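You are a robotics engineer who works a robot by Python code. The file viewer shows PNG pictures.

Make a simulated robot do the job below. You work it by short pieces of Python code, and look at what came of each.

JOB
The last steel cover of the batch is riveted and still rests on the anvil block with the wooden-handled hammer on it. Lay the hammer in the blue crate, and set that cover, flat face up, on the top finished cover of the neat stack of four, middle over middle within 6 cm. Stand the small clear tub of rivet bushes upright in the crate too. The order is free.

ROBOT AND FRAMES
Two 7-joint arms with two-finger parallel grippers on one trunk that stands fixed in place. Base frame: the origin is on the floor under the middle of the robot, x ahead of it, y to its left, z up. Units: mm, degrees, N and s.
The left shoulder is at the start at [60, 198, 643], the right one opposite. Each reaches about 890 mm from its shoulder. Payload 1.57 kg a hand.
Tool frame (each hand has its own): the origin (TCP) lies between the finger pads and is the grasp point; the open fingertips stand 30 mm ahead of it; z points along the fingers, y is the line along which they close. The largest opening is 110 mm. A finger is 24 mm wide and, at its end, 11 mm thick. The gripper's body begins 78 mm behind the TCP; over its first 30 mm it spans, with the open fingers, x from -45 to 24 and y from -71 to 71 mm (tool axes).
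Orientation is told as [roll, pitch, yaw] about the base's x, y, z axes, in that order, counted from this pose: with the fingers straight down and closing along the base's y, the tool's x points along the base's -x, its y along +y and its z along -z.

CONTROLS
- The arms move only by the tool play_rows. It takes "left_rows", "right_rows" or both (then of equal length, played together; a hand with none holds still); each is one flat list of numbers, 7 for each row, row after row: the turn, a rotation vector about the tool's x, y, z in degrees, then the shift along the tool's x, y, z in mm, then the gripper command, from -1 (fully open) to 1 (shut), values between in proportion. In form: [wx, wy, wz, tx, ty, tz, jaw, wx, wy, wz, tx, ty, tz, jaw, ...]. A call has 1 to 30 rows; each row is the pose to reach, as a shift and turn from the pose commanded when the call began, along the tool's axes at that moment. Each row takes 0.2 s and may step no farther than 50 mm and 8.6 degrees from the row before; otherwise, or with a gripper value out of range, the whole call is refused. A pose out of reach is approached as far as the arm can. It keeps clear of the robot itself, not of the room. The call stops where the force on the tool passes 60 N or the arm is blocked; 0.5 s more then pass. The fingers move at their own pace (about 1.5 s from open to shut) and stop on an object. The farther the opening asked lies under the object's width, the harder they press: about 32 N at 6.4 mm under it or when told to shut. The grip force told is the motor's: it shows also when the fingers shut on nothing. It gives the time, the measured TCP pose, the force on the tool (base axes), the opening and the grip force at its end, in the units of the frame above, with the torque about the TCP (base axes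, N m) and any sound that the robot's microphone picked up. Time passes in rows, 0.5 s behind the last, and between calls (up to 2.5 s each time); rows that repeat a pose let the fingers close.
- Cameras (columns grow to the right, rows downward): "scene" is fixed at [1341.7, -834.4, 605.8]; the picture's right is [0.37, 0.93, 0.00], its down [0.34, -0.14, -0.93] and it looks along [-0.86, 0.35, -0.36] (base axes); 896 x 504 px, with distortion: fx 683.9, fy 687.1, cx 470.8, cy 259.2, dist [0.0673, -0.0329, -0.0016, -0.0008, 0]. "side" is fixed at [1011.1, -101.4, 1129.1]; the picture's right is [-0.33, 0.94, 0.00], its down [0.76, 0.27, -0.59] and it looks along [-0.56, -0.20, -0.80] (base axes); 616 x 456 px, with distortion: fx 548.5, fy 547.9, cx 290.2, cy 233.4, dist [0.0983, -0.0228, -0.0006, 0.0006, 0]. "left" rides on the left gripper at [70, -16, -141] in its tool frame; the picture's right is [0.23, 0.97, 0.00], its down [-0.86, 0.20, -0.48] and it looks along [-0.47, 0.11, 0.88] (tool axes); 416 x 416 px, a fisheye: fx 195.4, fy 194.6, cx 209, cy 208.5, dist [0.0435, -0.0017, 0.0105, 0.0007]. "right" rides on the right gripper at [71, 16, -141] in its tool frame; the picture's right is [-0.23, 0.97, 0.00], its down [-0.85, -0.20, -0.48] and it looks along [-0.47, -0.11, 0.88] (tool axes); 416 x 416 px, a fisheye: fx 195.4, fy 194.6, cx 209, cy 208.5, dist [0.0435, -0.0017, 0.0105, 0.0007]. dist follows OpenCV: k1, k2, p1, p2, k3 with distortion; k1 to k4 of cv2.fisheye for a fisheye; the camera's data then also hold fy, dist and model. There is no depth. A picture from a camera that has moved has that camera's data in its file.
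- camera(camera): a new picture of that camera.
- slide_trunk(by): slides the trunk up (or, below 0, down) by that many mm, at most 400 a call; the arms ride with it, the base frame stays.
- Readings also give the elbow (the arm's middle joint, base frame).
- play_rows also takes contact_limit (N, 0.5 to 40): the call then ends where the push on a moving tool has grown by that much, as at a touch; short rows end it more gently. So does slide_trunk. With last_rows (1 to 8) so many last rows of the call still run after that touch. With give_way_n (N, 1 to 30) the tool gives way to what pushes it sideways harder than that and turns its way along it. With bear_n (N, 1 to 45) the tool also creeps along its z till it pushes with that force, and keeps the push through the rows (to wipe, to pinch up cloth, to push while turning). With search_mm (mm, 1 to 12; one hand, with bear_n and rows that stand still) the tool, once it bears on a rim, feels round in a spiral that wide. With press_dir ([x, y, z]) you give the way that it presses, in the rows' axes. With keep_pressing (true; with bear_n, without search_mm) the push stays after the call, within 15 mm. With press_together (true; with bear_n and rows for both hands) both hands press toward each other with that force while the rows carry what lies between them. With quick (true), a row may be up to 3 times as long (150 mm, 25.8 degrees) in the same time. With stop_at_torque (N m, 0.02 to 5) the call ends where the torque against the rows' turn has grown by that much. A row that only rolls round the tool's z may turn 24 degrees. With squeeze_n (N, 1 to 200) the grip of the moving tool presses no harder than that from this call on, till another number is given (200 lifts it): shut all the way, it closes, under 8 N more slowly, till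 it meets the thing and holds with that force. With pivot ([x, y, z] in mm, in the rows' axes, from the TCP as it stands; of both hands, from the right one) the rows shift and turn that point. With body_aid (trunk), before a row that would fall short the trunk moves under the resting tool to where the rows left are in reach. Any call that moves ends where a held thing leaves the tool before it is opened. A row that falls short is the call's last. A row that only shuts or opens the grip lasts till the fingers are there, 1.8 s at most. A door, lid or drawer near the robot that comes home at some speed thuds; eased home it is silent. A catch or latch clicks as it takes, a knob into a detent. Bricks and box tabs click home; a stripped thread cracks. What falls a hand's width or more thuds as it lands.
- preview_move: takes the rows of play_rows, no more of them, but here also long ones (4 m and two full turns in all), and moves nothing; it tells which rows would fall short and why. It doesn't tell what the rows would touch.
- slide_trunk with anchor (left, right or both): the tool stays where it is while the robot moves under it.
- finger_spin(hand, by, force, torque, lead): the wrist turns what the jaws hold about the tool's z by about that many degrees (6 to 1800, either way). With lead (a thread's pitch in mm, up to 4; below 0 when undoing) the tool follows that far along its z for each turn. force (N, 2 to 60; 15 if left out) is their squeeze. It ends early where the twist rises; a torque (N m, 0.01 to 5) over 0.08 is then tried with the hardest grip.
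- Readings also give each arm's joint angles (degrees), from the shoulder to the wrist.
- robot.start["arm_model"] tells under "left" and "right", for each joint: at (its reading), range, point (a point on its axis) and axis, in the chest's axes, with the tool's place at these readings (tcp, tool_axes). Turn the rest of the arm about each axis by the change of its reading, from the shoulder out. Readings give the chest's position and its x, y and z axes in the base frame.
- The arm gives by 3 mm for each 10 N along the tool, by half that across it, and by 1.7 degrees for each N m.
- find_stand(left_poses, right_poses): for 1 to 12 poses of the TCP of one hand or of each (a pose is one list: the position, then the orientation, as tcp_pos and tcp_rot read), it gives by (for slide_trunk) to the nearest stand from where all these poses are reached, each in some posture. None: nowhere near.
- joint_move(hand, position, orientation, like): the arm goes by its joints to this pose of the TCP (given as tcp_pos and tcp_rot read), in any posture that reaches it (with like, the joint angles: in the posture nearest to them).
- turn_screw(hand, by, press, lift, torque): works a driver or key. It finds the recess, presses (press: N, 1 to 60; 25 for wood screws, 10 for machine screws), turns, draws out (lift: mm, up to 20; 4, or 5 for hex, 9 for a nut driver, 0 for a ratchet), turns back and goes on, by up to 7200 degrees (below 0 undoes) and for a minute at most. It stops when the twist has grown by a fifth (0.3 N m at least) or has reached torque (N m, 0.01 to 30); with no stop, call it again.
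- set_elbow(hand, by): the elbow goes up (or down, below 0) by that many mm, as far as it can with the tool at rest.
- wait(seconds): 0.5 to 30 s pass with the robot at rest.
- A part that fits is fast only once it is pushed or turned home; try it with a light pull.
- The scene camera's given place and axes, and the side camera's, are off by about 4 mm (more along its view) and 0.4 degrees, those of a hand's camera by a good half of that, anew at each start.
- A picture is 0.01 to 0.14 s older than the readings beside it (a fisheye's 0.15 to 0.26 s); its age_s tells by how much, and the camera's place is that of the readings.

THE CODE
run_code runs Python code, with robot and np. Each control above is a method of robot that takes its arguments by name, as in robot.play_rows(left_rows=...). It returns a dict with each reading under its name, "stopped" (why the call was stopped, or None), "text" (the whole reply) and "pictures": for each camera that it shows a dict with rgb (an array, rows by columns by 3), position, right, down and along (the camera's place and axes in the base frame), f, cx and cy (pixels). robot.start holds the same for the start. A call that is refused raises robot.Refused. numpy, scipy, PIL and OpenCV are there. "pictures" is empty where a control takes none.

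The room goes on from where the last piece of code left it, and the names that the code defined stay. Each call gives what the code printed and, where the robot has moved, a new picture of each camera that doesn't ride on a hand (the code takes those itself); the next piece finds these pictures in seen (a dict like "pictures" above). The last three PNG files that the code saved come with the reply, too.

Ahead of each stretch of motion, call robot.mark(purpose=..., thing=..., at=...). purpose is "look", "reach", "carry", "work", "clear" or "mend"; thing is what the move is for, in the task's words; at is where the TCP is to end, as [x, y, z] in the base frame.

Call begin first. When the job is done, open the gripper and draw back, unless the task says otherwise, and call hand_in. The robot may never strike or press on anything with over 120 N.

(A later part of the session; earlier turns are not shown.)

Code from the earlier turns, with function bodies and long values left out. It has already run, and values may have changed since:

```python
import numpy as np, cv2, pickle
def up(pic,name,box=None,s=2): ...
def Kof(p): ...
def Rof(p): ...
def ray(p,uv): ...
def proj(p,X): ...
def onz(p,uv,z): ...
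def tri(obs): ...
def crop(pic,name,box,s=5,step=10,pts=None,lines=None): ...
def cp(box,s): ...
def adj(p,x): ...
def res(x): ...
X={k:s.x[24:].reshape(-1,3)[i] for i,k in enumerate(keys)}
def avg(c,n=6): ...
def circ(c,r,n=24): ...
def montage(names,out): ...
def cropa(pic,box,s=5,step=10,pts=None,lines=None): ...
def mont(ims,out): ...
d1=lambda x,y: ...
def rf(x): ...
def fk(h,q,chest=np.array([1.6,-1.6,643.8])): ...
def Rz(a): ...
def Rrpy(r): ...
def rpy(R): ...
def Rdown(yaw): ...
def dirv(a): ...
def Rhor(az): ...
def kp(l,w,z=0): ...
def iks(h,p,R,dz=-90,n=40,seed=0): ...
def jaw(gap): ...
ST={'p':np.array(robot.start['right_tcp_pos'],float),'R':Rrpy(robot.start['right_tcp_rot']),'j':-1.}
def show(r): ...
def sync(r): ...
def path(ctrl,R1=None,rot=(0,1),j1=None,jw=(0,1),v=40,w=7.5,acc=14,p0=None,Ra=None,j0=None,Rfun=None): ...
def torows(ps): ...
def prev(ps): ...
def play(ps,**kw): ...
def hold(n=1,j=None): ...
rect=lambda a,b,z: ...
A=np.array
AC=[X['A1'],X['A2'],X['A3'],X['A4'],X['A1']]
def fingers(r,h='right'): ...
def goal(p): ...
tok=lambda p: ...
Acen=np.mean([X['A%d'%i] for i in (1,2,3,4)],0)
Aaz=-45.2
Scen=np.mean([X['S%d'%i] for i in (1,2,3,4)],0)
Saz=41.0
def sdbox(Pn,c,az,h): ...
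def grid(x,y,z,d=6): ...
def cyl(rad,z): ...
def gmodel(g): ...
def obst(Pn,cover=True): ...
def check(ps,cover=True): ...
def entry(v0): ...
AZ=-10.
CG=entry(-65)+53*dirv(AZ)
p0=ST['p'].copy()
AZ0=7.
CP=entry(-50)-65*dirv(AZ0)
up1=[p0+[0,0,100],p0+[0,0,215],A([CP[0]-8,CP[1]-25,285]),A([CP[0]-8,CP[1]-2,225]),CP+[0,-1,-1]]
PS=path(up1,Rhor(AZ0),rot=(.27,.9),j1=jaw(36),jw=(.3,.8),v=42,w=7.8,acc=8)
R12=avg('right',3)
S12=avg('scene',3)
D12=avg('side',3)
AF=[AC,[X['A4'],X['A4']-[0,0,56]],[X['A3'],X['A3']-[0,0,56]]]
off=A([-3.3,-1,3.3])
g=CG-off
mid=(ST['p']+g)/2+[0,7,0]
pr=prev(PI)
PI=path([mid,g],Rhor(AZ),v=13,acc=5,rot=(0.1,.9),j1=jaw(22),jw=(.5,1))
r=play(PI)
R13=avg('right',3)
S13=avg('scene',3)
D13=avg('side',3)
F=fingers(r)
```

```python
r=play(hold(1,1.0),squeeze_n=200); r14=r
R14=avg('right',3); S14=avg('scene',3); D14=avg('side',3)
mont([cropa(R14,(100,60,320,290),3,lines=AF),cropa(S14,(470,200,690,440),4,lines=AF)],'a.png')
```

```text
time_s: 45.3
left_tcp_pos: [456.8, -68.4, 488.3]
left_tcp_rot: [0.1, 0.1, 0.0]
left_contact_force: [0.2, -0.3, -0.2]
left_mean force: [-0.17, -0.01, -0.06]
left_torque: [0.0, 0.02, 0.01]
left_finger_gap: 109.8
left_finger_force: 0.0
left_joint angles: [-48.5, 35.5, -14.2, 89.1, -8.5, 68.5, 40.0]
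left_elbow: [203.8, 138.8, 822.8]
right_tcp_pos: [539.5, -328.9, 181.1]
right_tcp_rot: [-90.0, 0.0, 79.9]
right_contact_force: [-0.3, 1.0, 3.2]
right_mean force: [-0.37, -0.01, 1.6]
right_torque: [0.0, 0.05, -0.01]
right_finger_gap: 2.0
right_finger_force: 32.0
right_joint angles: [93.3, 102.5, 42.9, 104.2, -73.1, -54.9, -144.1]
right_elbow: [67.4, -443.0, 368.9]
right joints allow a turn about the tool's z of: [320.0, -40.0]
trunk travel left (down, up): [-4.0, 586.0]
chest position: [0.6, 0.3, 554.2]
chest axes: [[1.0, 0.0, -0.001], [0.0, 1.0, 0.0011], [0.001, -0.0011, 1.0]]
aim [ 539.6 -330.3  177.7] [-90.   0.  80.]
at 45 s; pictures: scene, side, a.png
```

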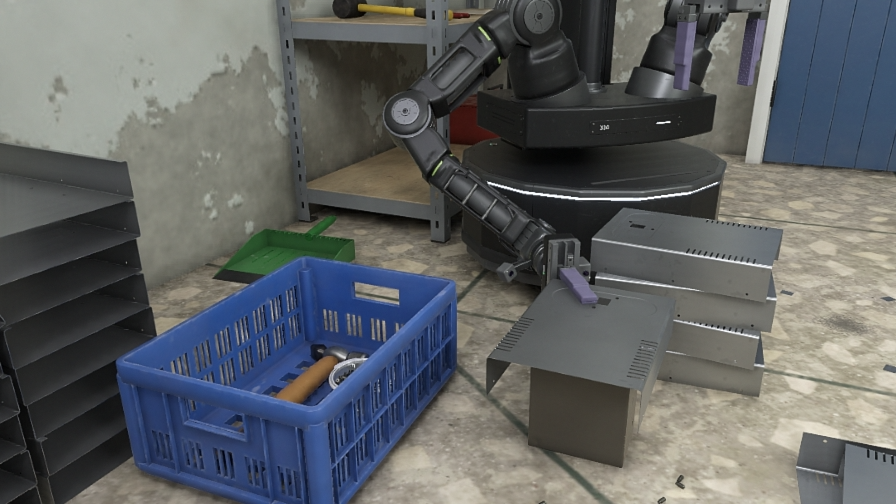

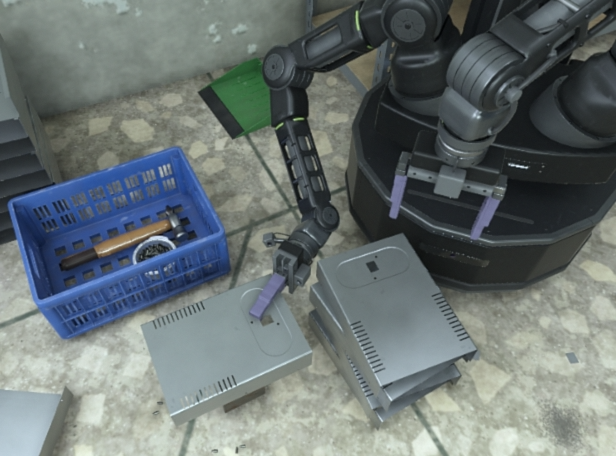

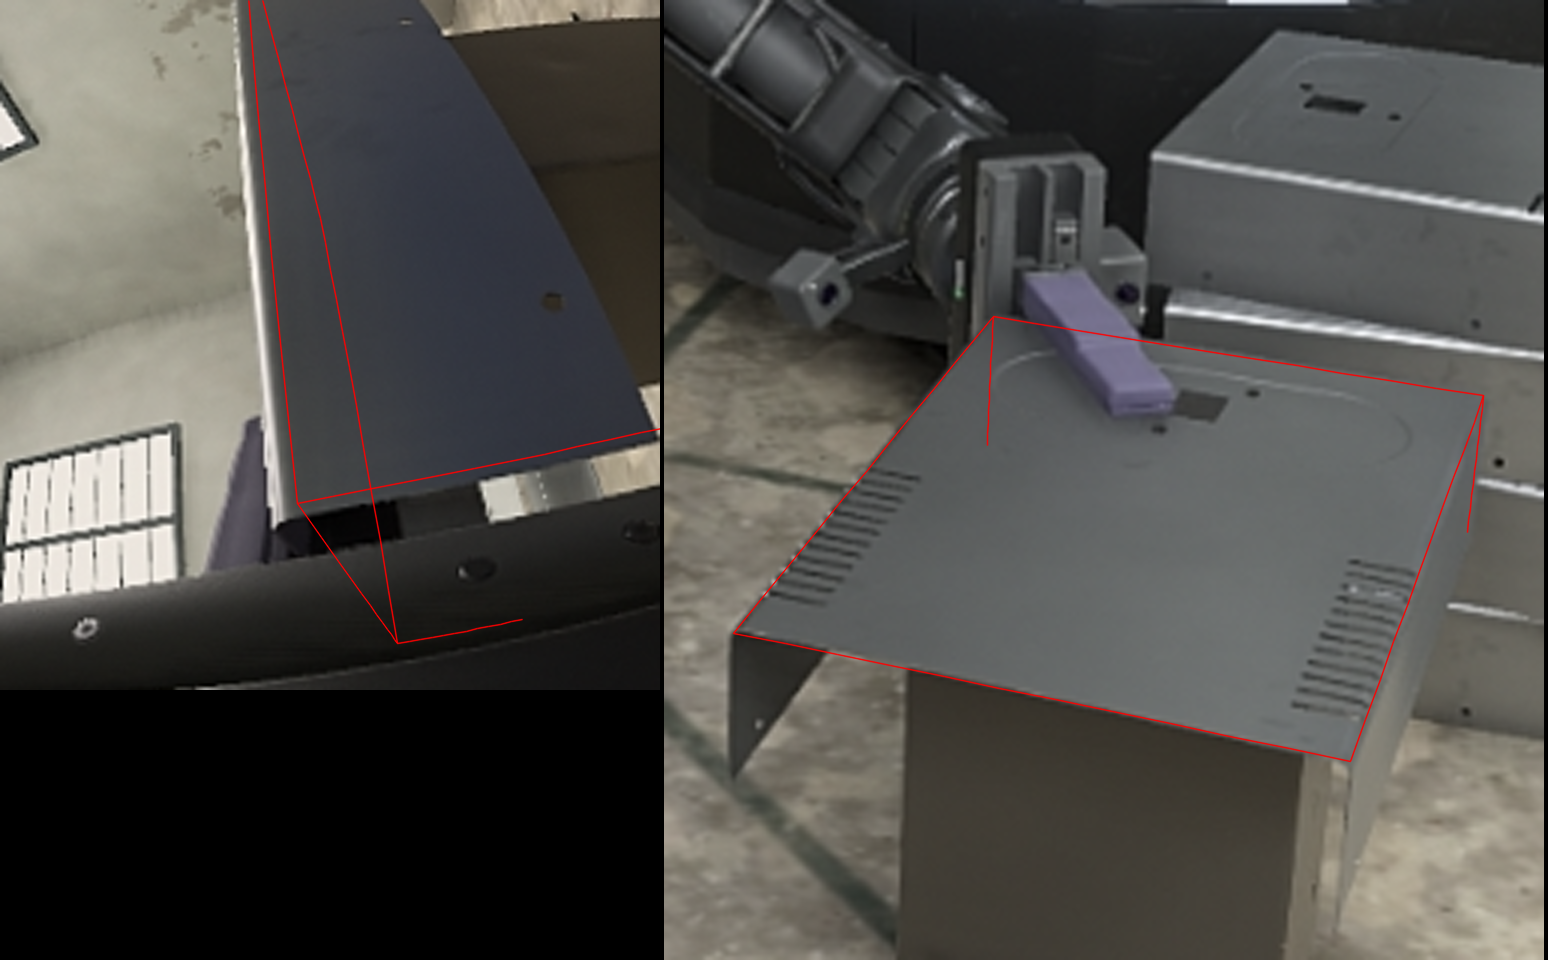

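```python
GR=A(r14['right_tcp_pos']); TH=Saz-13; dth=TH-Aaz
PL=A([*Scen[:2],284.])+Rz(dth)@((CG-Acen)*[1,1,0])
robot.mark(purpose='carry',thing='last steel cover',at=(PL+[3,2,0]).tolist())
r=play(path([ST['p']+[0,0,45]],v=16,acc=5)); r15=r
R15=avg('right',3); S15=avg('scene',3); D15=avg('side',3)
def coverlines(r,offs=A([0,0,0.])):
    p=A(r['right_tcp_pos']);R=Rrpy(r['right_tcp_rot']); Rg=Rrpy(r14['right_tcp_rot']); o=A([-3.5,-2.5,0])
    T=lambda q:(R@Rg.T)@(q-(GR+o))+p+o+offs
    Q=[A([*X['A%d'%i][:2],181.]) for i in (1,2,3,4)]
    return [[T(q) for q in Q+Q[:1]]]+[[T(q),T(q-[0,0,56.5])] for q in Q]
CL=coverlines(r)
mont([cropa(S15,(470,190,700,440),4,lines=CL)],'a.png')
mont([cropa(D15,(120,220,380,440),4,lines=CL)],'b.png')
```

```text
time_s: 47.1
left_tcp_pos: [456.8, -68.4, 488.3]
left_tcp_rot: [0.1, 0.1, 0.0]
left_contact_force: [0.1, 0.8, 0.0]
left_torque: [0.0, -0.02, 0.0]
left_finger_gap: 109.8
left_finger_force: 0.1
left_joint angles: [-48.5, 35.5, -14.2, 89.3, -8.5, 68.3, 40.0]
left_elbow: [201.3, 138.2, 822.4]
right_tcp_pos: [540.3, -328.7, 223.0]
right_tcp_rot: [-89.9, -0.1, 80.0]
right_contact_force: [-0.3, 0.1, -3.9]
right_torque: [0.16, 0.39, 0.02]
right_finger_gap: 2.0
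right_finger_force: 31.9
right_joint angles: [95.2, 98.5, 45.5, 112.5, -67.3, -54.0, -149.8]
right_elbow: [61.3, -458.7, 385.7]
right joints allow a turn about the tool's z of: [330.0, -40.0]
trunk travel left (down, up): [-4.0, 586.0]
chest position: [0.9, -1.2, 555.3]
chest axes: [[1.0, 0.0, -0.0015], [0.0, 1.0, 0.0014], [0.0015, -0.0014, 1.0]]
aim [ 539.6 -330.3  222.7] [-90.   0.  80.]
at 47 s; pictures: scene, side, a.png, b.png
```

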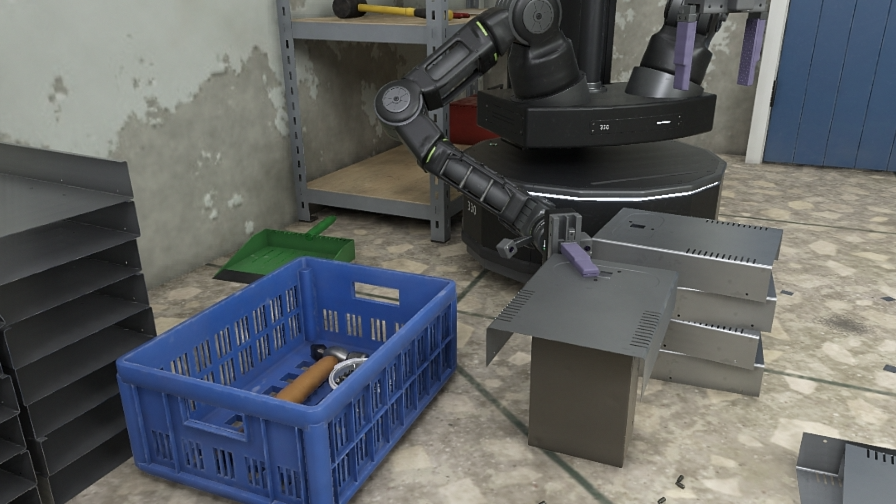

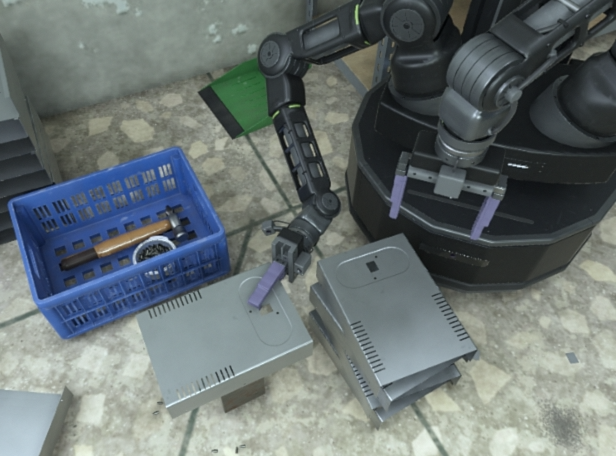

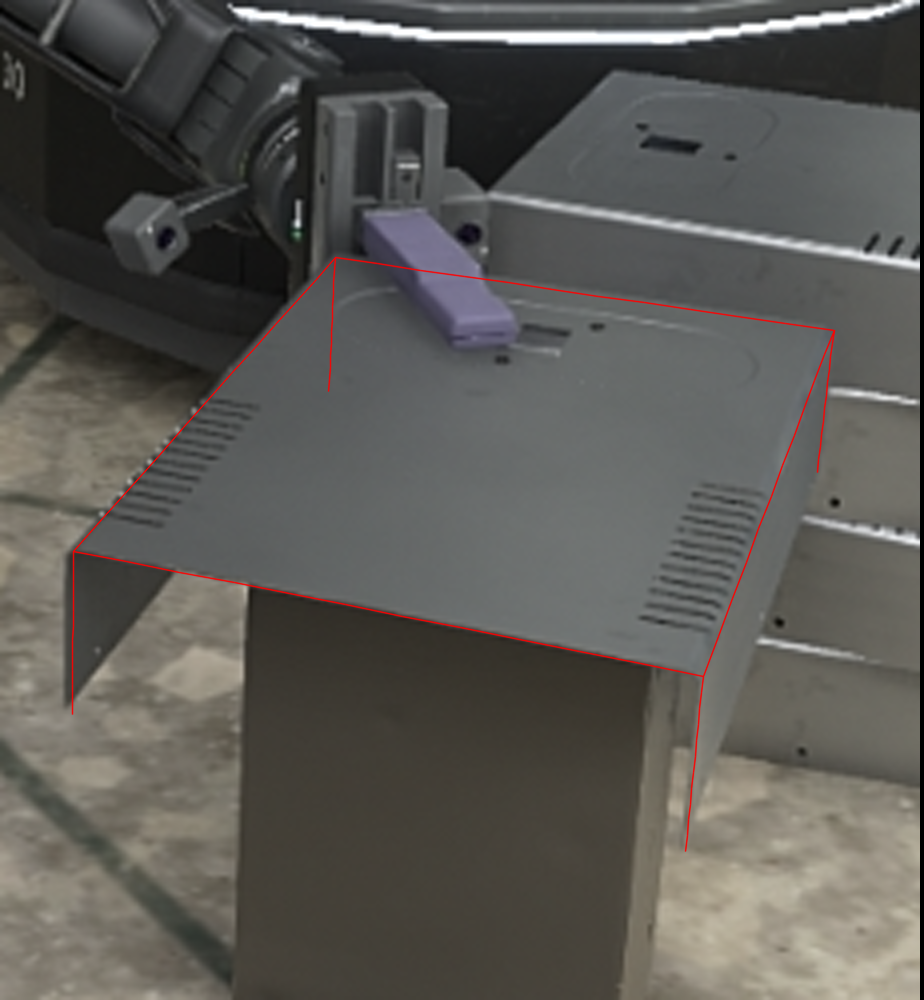

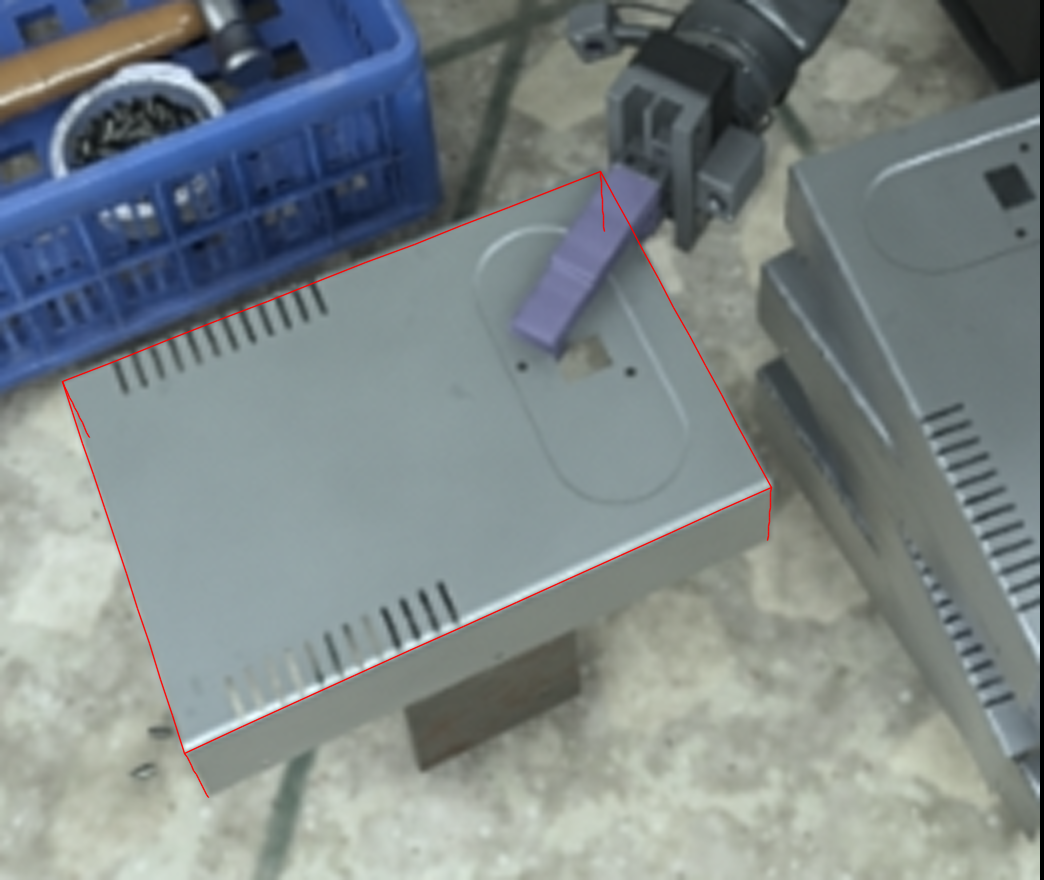

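```python
o=A([-3.5,-2.5,0]); rel=(Acen-(GR+o))*[1,1,0]
PLr=A([*Scen[:2],284.])-Rz(dth)@rel-o   # reading wanted
gc=PLr+[-0.5,-1.6,0]
p0=ST['p'].copy()
PC=path([[p0[0],p0[1],280],[p0[0],p0[1],325],[gc[0],gc[1],325],[gc[0],gc[1],299]],Rhor(AZ+dth),rot=(.22,.93),v=30,w=6,acc=7)
Rg=Rhor(AZ)
cpts=np.vstack([grid((-135,135),(s*93.5,s*93.5),(-56.5,0),8) for s in(1,-1)])@Rz(Aaz).T+Acen
ct=(cpts-(GR+o))@Rg
for p,R,j in PC:
    a=obst(gmodel(2)@R.T+p+o,False); b=obst(ct@R.T+p+o,False); print(p.round(),round(rpy(R)[2]),a['stack'],a['base'],'|',b['stack'],b['anvil'],b['base'])
    assert min(a.values())>8 and min(b.values())>8
pr=prev(PC+[(A([gc[0],gc[1],280]),Rhor(AZ+dth),1),(A([gc[0],gc[1],282])-120*dirv(AZ+dth),Rhor(AZ+dth),1)]); assert 'every row' in pr['text']
robot.mark(purpose='carry',thing='last steel cover',at=PLr.tolist())
r=play(PC); r16=r
R16=avg('right',3); S16=avg('scene',3); D16=avg('side',3); L16=avg('left',3)
CL=coverlines(r); SL=[[X['S%d'%i] for i in (1,2,3,4,1)]]
mont([cropa(S16,(540,120,830,340),4,lines=CL+SL)],'a.png')
mont([cropa(D16,(280,190,520,440),4,lines=CL+SL)],'b.png')
mont([cropa(L16,(80,30,300,250),3,lines=CL+SL),cropa(R16,(100,30,416,290),3)],'c.png')
print(PLr)
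```

```text
[ 540. -330.  226.] 80 15 53 | 77 27 279
[ 540. -330.  236.] 80 15 53 | 77 27 279
[ 540. -330.  253.] 80 16 53 | 77 31 279
[ 540. -330.  276.] 80 33 56 | 77 47 279
[ 540. -330.  304.] 83 44 72 | 73 71 282
[ 530. -318.  317.] 89 49 80 | 54 80 273
[ 519. -304.  321.] 95 48 86 | 40 84 263
[ 510. -292.  323.] 100 47 94 | 39 86 248
[ 501. -281.  324.] 106 48 105 | 40 87 223
[ 492. -270.  325.] 112 51 117 | 41 88 198
[ 483. -259.  325.] 118 54 132 | 41 88 175
[ 475. -248.  325.] 124 56 144 | 41 88 152
[ 466. -237.  325.] 130 58 152 | 41 89 130
[ 457. -225.  324.] 135 57 153 | 41 96 107
[ 447. -212.  323.] 141 54 149 | 40 112 85
[ 435. -198.  321.] 147 47 140 | 38 135 63
[ 424. -184.  317.] 152 41 128 | 34 158 42
[ 415. -172.  310.] 153 34 115 | 27 171 27
[ 411. -167.  302.] 153 30 107 | 19 173 21
[ 411. -167.  299.] 153 29 105 | 15 172 20
22 every row is in reach
time_s: 51.6
left_tcp_pos: [456.8, -68.5, 488.3]
left_tcp_rot: [0.1, 0.1, 0.0]
left_contact_force: [0.1, 0.7, -0.4]
left_torque: [-0.03, -0.02, -0.03]
left_finger_gap: 109.8
left_finger_force: 0.1
left_joint angles: [-48.5, 35.5, -14.2, 89.3, -8.5, 68.3, 40.0]
left_elbow: [201.3, 138.2, 822.4]
right_tcp_pos: [409.6, -164.6, 300.2]
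right_tcp_rot: [-89.9, 0.2, 153.1]
right_contact_force: [-0.9, 0.9, -4.5]
right_torque: [-0.32, 0.32, -0.03]
right_finger_gap: 2.0
right_finger_force: 31.9
right_joint angles: [80.0, 62.6, 33.0, 118.0, -137.6, -52.4, -75.2]
right_elbow: [128.0, -501.5, 569.2]
right joints allow a turn about the tool's z of: [260.0, -110.0]
trunk travel left (down, up): [-4.0, 586.0]
chest position: [0.9, -1.2, 555.4]
chest axes: [[1.0, 0.0, -0.0015], [0.0, 1.0, 0.0015], [0.0015, -0.0015, 1.0]]
aim [ 410.8 -167.1  299. ] [-90.    0.  153.2]
[ 411.3 -165.5  284. ]
at 52 s; pictures: scene, side, a.png, b.png, c.png
```

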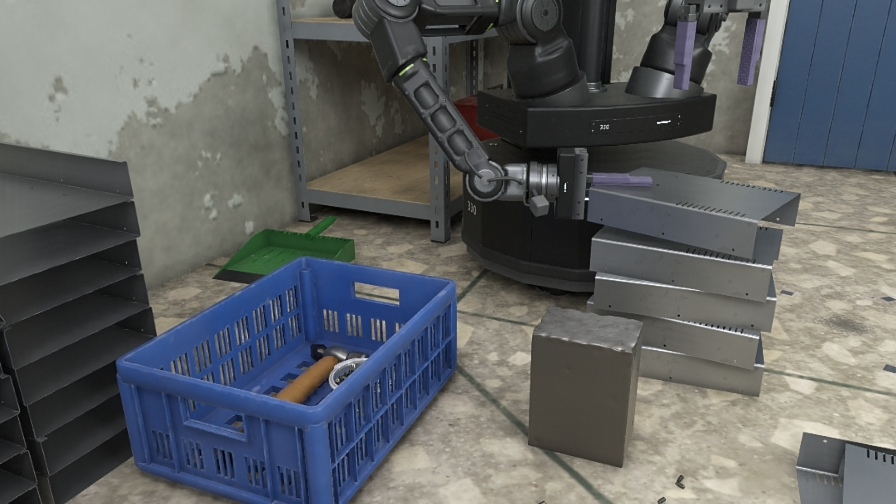

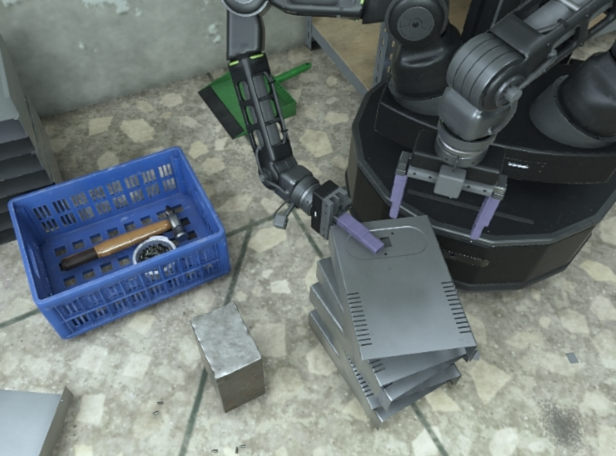

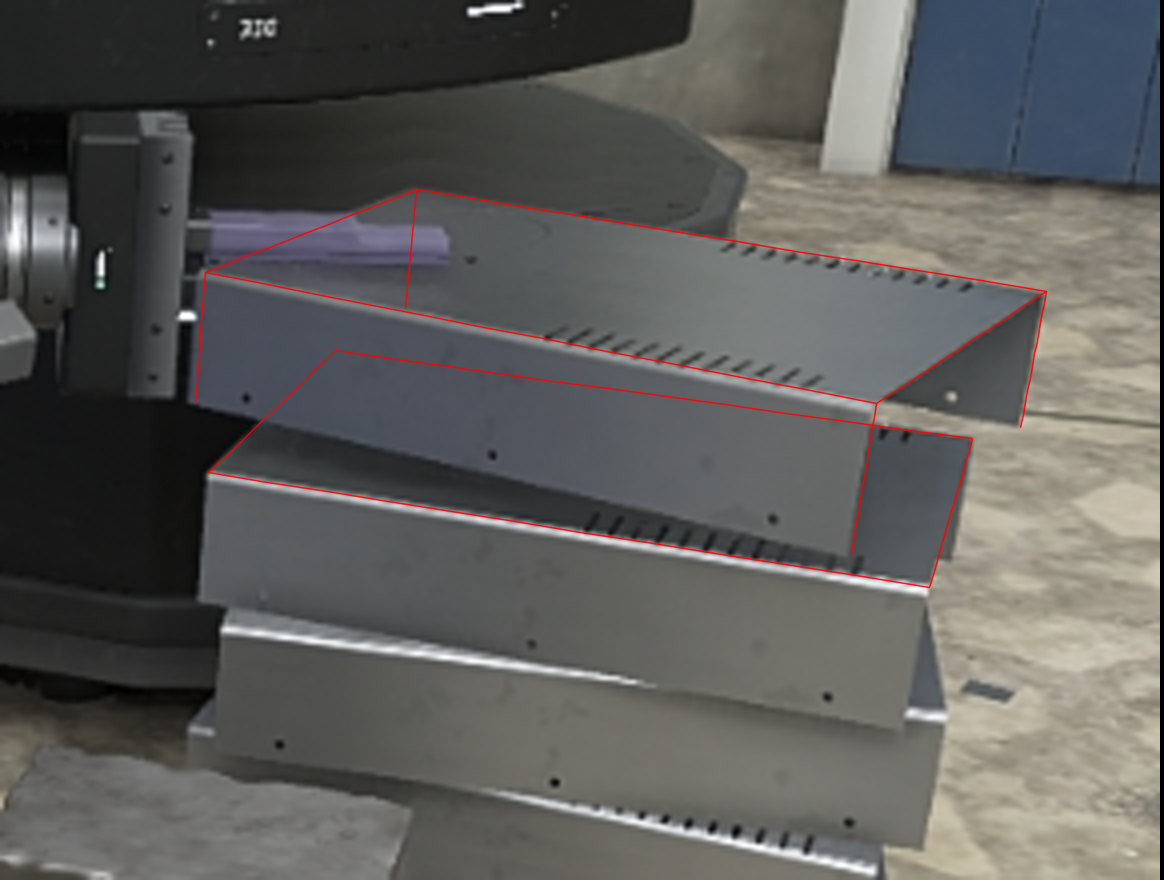

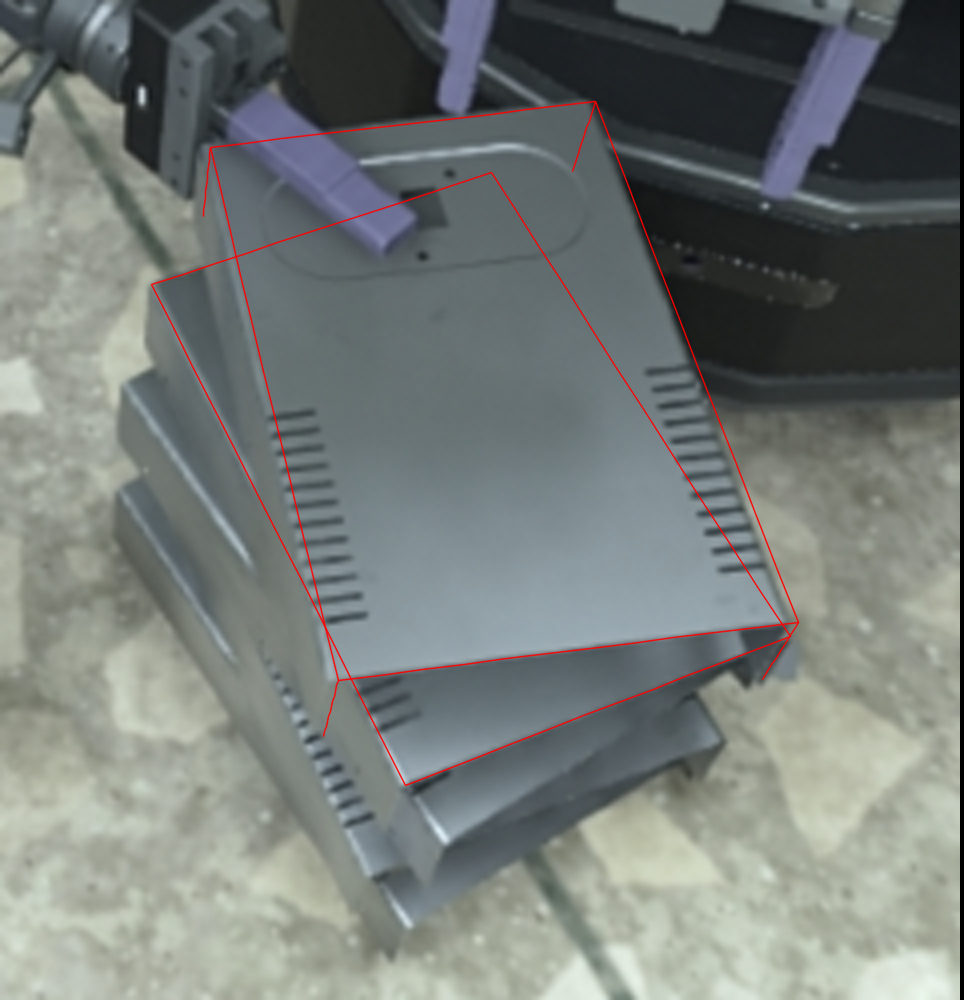

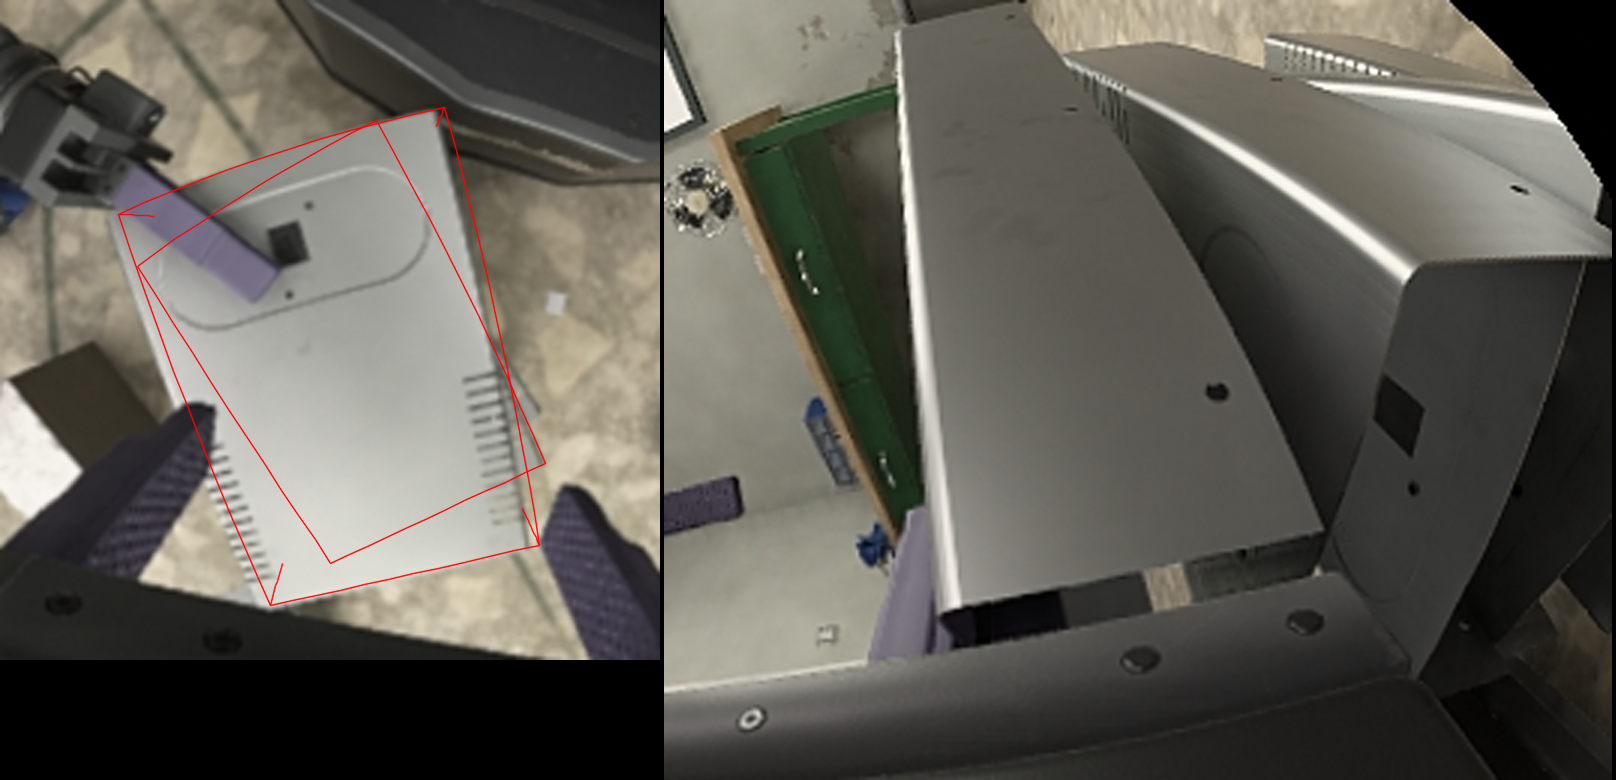

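```python
a_=cp((540,120),4); b_=cp((280,190),4); c_=cp((80,30),3)
Q=[]
for s_,d_,l_ in [((197,272),(200,147),(108,217)),((872,407),(330,679),None),((1037,290),(786,622),(528,544)),((410,189),(586,102),(433,108))]:
    ob=[(S16,a_(*s_)),(D16,b_(*d_))]+([(L16,c_(*l_))] if l_ else [])
    q,e=tri(ob); Q.append(q); print(q,e)
Q=A(Q); d=(Scen-Q.mean(0)); print(Q.mean(0),Scen,d)
assert np.hypot(*d[:2])<10 and np.ptp(Q[:,2])<6
p0=ST['p'].copy(); dd_=d*[1,1,0]
robot.mark(purpose='carry',thing='last steel cover',at=(A(r['right_tcp_pos'])+dd_+[0,0,-16]).tolist())
ps=[(p0+dd_*f+[0,0,dz],ST['R'],1.) for f,dz in [(.5,-3.5),(1,-7.5),(1,-11),(1,-13),(1,-14.5),(1,-16),(1,-17.5),(1,-19),(1,-20)]]
r=play(ps,contact_limit=4.5); r17=r
R17=avg('right',3); S17=avg('scene',3)
mont([cropa(S17,(540,120,830,340),3,lines=SL),cropa(R17,(100,30,416,290),2)],'a.png')
```

```text
[ 397.9 -244.   301.3] [[0.1, 0.0], [-0.3, -0.1], [0.3, -0.0]]
[ 634.9 -116.1  299.8] [[-0.3, -0.1], [0.1, 0.3]]
[547.7  47.5 300.3] [[0.1, 0.5], [-0.8, -0.6], [0.7, 0.4]]
[309.8 -79.1 300.3] [[0.2, 0.1], [-0.4, -0.2], [0.4, 0.1]]
[472.6 -98.  300.4] [472.6 -94.2 226.8] [ -0.    3.7 -73.6]
time_s: 53.8
left_tcp_pos: [456.7, -68.4, 488.2]
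left_tcp_rot: [0.1, 0.1, 0.0]
left_contact_force: [-0.3, 0.3, -0.2]
left_torque: [0.01, 0.03, -0.02]
left_finger_gap: 109.8
left_finger_force: 0.2
left_joint angles: [-48.5, 35.5, -14.2, 89.2, -8.5, 68.3, 40.0]
left_elbow: [205.6, 135.2, 821.0]
right_tcp_pos: [410.6, -162.1, 283.5]
right_tcp_rot: [-90.2, 0.0, 153.1]
right_contact_force: [-0.3, 0.6, 0.4]
right_torque: [-0.45, 0.26, 0.03]
right_finger_gap: 2.0
right_finger_force: 32.1
right_joint angles: [78.9, 65.5, 31.5, 115.7, -138.0, -52.5, -76.1]
right_elbow: [135.4, -498.4, 551.1]
right joints allow a turn about the tool's z of: [260.0, -110.0]
trunk travel left (down, up): [-4.0, 586.0]
chest position: [0.8, -1.1, 555.3]
chest axes: [[1.0, 0.0, -0.0012], [0.0, 1.0, 0.0013], [0.0012, -0.0013, 1.0]]
stopped in row 9 (right hand): the force on the tool changed by as much as was asked; the commanded pose now lies on the row's line, as far along as the tool got
aim [ 410.8 -163.3  279. ] [-90.    0.  153.2]
at 54 s; pictures: scene, side, a.png
```

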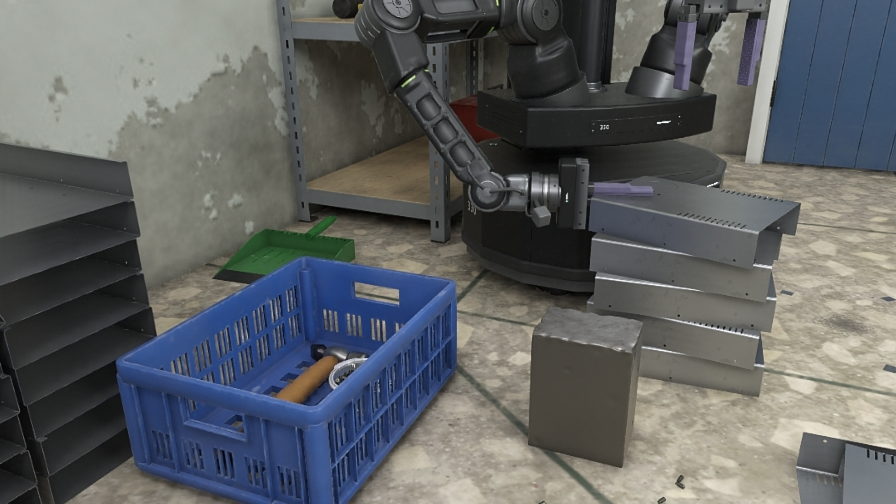

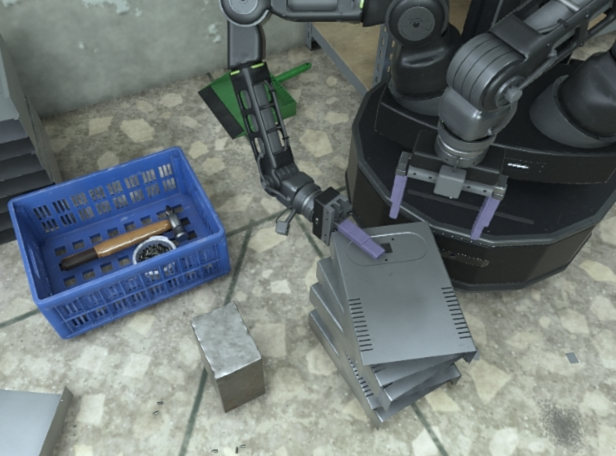

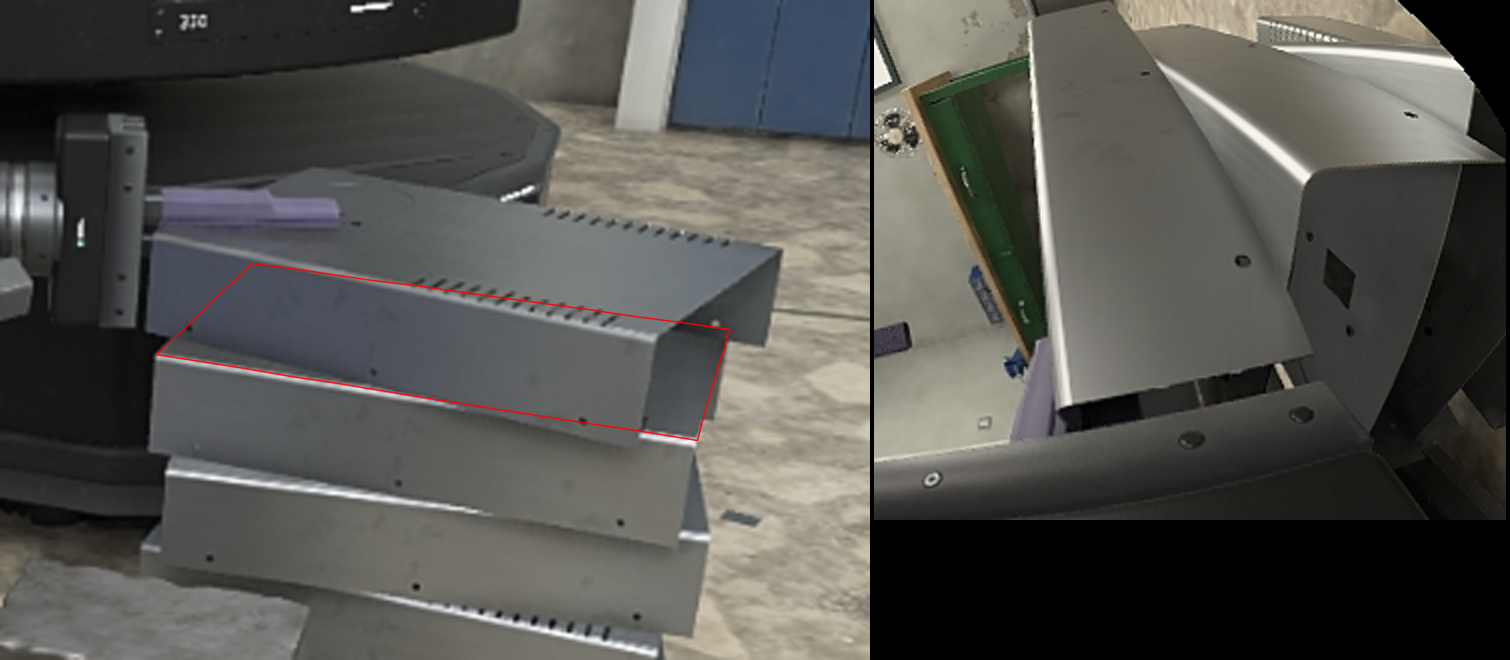

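```python
ST['R']=Rhor(AZ+dth)
END=ST['p']-175*dirv(AZ+dth)+[0,0,45]
robot.mark(purpose='clear',thing='last steel cover',at=END.tolist())
r=play(hold(1,jaw(30))); r18=r
R18=avg('right',3); S18=avg('scene',3)
mont([cropa(S18,(540,120,830,340),3,lines=SL),cropa(R18,(100,30,416,290),2)],'a.png')
t=dirv(AZ+dth); p0=ST['p'].copy()
PO=path([p0-80*t,p0-140*t,END],v=26,acc=7); print(A([p[0]-p0 for p in PO])); pr=prev(PO)
```

```text
time_s: 55.0
left_tcp_pos: [456.8, -68.5, 488.4]
left_tcp_rot: [0.1, 0.1, 0.0]
left_contact_force: [0.2, 0.8, -0.7]
left_mean force: [0.09, -0.11, -0.02]
left_torque: [-0.01, 0.01, -0.01]
left_finger_gap: 109.8
left_finger_force: 0.1
left_joint angles: [-48.5, 35.5, -14.2, 89.2, -8.5, 68.3, 40.0]
left_elbow: [205.6, 135.2, 821.0]
right_tcp_pos: [410.9, -162.5, 283.6]
right_tcp_rot: [-90.2, -0.1, 153.1]
right_contact_force: [-0.4, 0.0, 0.4]
right_mean force: [-0.47, 0.08, 0.68]
right_torque: [0.01, 0.02, 0.04]
right_finger_gap: 30.1
right_finger_force: 0.1
right_joint angles: [78.9, 65.4, 31.5, 115.6, -138.0, -52.6, -76.0]
right_elbow: [133.4, -496.9, 554.4]
right joints allow a turn about the tool's z of: [260.0, -110.0]
trunk travel left (down, up): [-4.0, 586.0]
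chest position: [0.8, -1.2, 555.3]
chest axes: [[1.0, 0.0, -0.0013], [0.0, 1.0, 0.0014], [0.0013, -0.0014, 1.0]]
aim [ 410.6 -162.1  283.5] [-90.    0.  153.2]
[[  -1.3   -2.7    0. ]
 [  -5.4  -10.7    0. ]
 [ -12.1  -24.     0. ]
 [ -21.5  -42.7    0. ]
 [ -32.4  -64.1    0. ]
 [ -43.2  -85.5    0. ]
 [ -54.  -106.9    1.2]
 [ -63.7 -126.2   11.3]
 [ -70.9 -140.4   24.8]
 [ -75.5 -149.5   35.7]
 [ -78.1 -154.6   42.7]
 [ -78.9 -156.2   45. ]]
12 every row is in reach
at 55 s; pictures: scene, side, a.png
```

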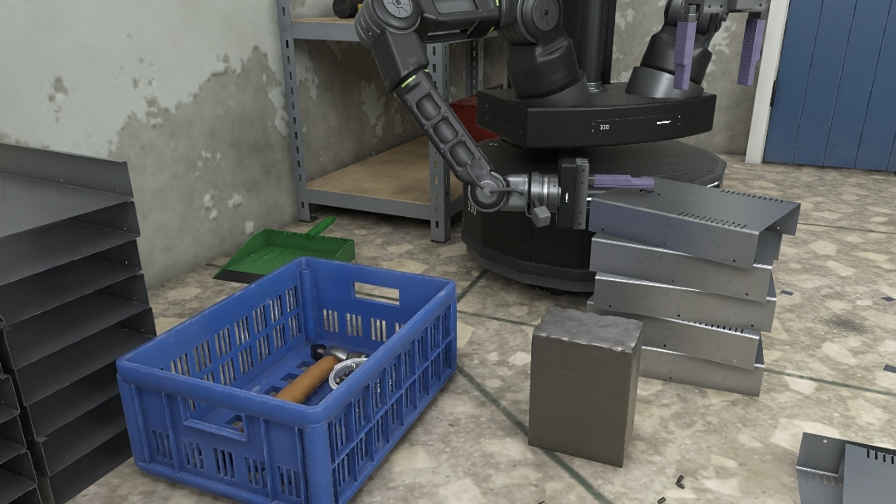

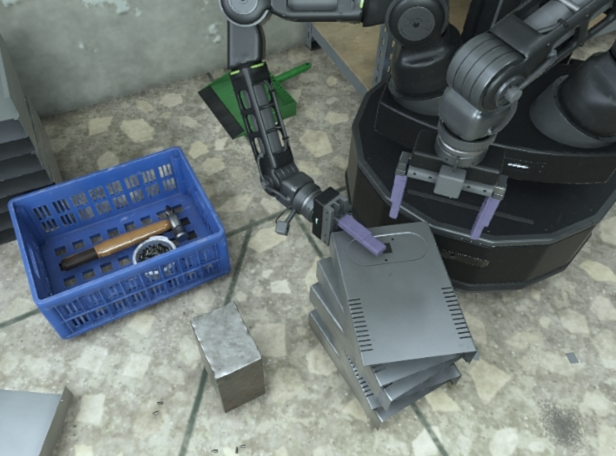

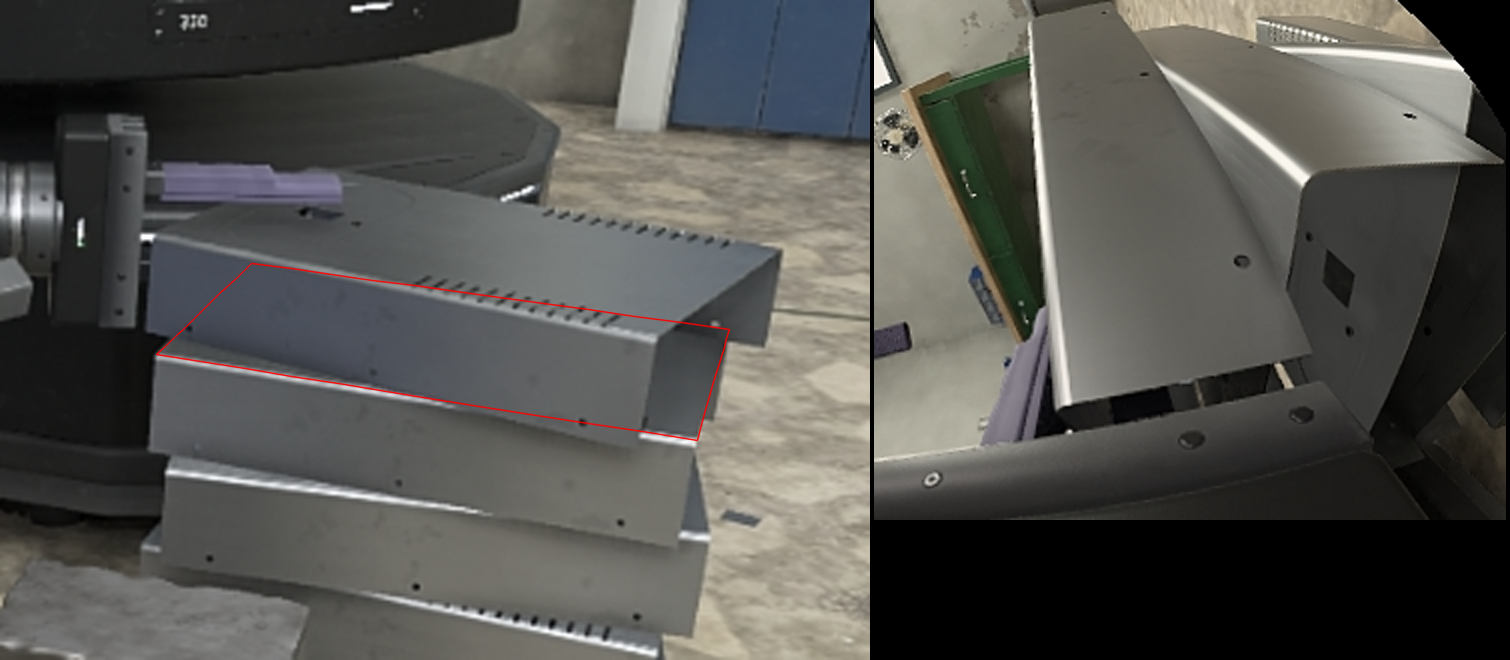

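```python
END=p0-195*t+[0,0,45]
PO=path([p0-80*t,p0-150*t,END],v=26,acc=7,j1=-1,jw=(.6,.95)); pr=prev(PO); assert 'every row' in pr['text']
robot.mark(purpose='clear',thing='last steel cover',at=END.tolist())
r=play(PO)
S19=avg('scene',4); D19=avg('side',4); L19=avg('left',3)
want=[[A([*Scen[:2],283.5])+a*135*dirv(TH)+b*93.5*dirv(TH+90) for a,b in [(-1,-1),(1,-1),(1,1),(-1,1),(-1,-1)]]]
mont([cropa(S19,(540,120,830,410),3,lines=want),cropa(D19,(280,190,520,440),3,lines=want)],'a.png')
mont([cropa(S19,(110,240,470,504),2,lines=[rect(190,138,171)]),cropa(D19,(0,130,240,340),3,lines=[rect(190,138,171),circ(kp(-48,56,60),51)])],'b.png')
```

```text
12 every row is in reach
time_s: 57.9
left_tcp_pos: [456.7, -68.4, 488.2]
left_tcp_rot: [0.1, 0.1, 0.0]
left_contact_force: [0.3, -0.2, 0.5]
left_torque: [0.02, 0.01, 0.03]
left_finger_gap: 109.8
left_finger_force: 0.1
left_joint angles: [-48.4, 35.6, -14.2, 89.3, -8.5, 68.2, 40.0]
left_elbow: [202.8, 138.2, 823.4]
right_tcp_pos: [322.3, -335.2, 329.7]
right_tcp_rot: [-89.8, 0.0, 153.0]
right_contact_force: [-0.1, 0.6, -0.7]
right_torque: [-0.01, 0.01, -0.01]
right_finger_gap: 110.1
right_finger_force: 0.1
right_joint angles: [94.2, 51.1, 29.5, 105.7, -150.2, -80.4, -64.8]
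right_elbow: [58.1, -499.5, 627.1]
right joints allow a turn about the tool's z of: [230.0, -120.0]
trunk travel left (down, up): [-4.0, 586.0]
chest position: [0.7, -0.3, 555.6]
chest axes: [[1.0, 0.0, -0.001], [0.0, 1.0, 0.0016], [0.001, -0.0016, 1.0]]
aim [ 322.7 -336.2  328.5] [-90.    0.  153.2]
at 58 s; pictures: scene, side, a.png, b.png
```

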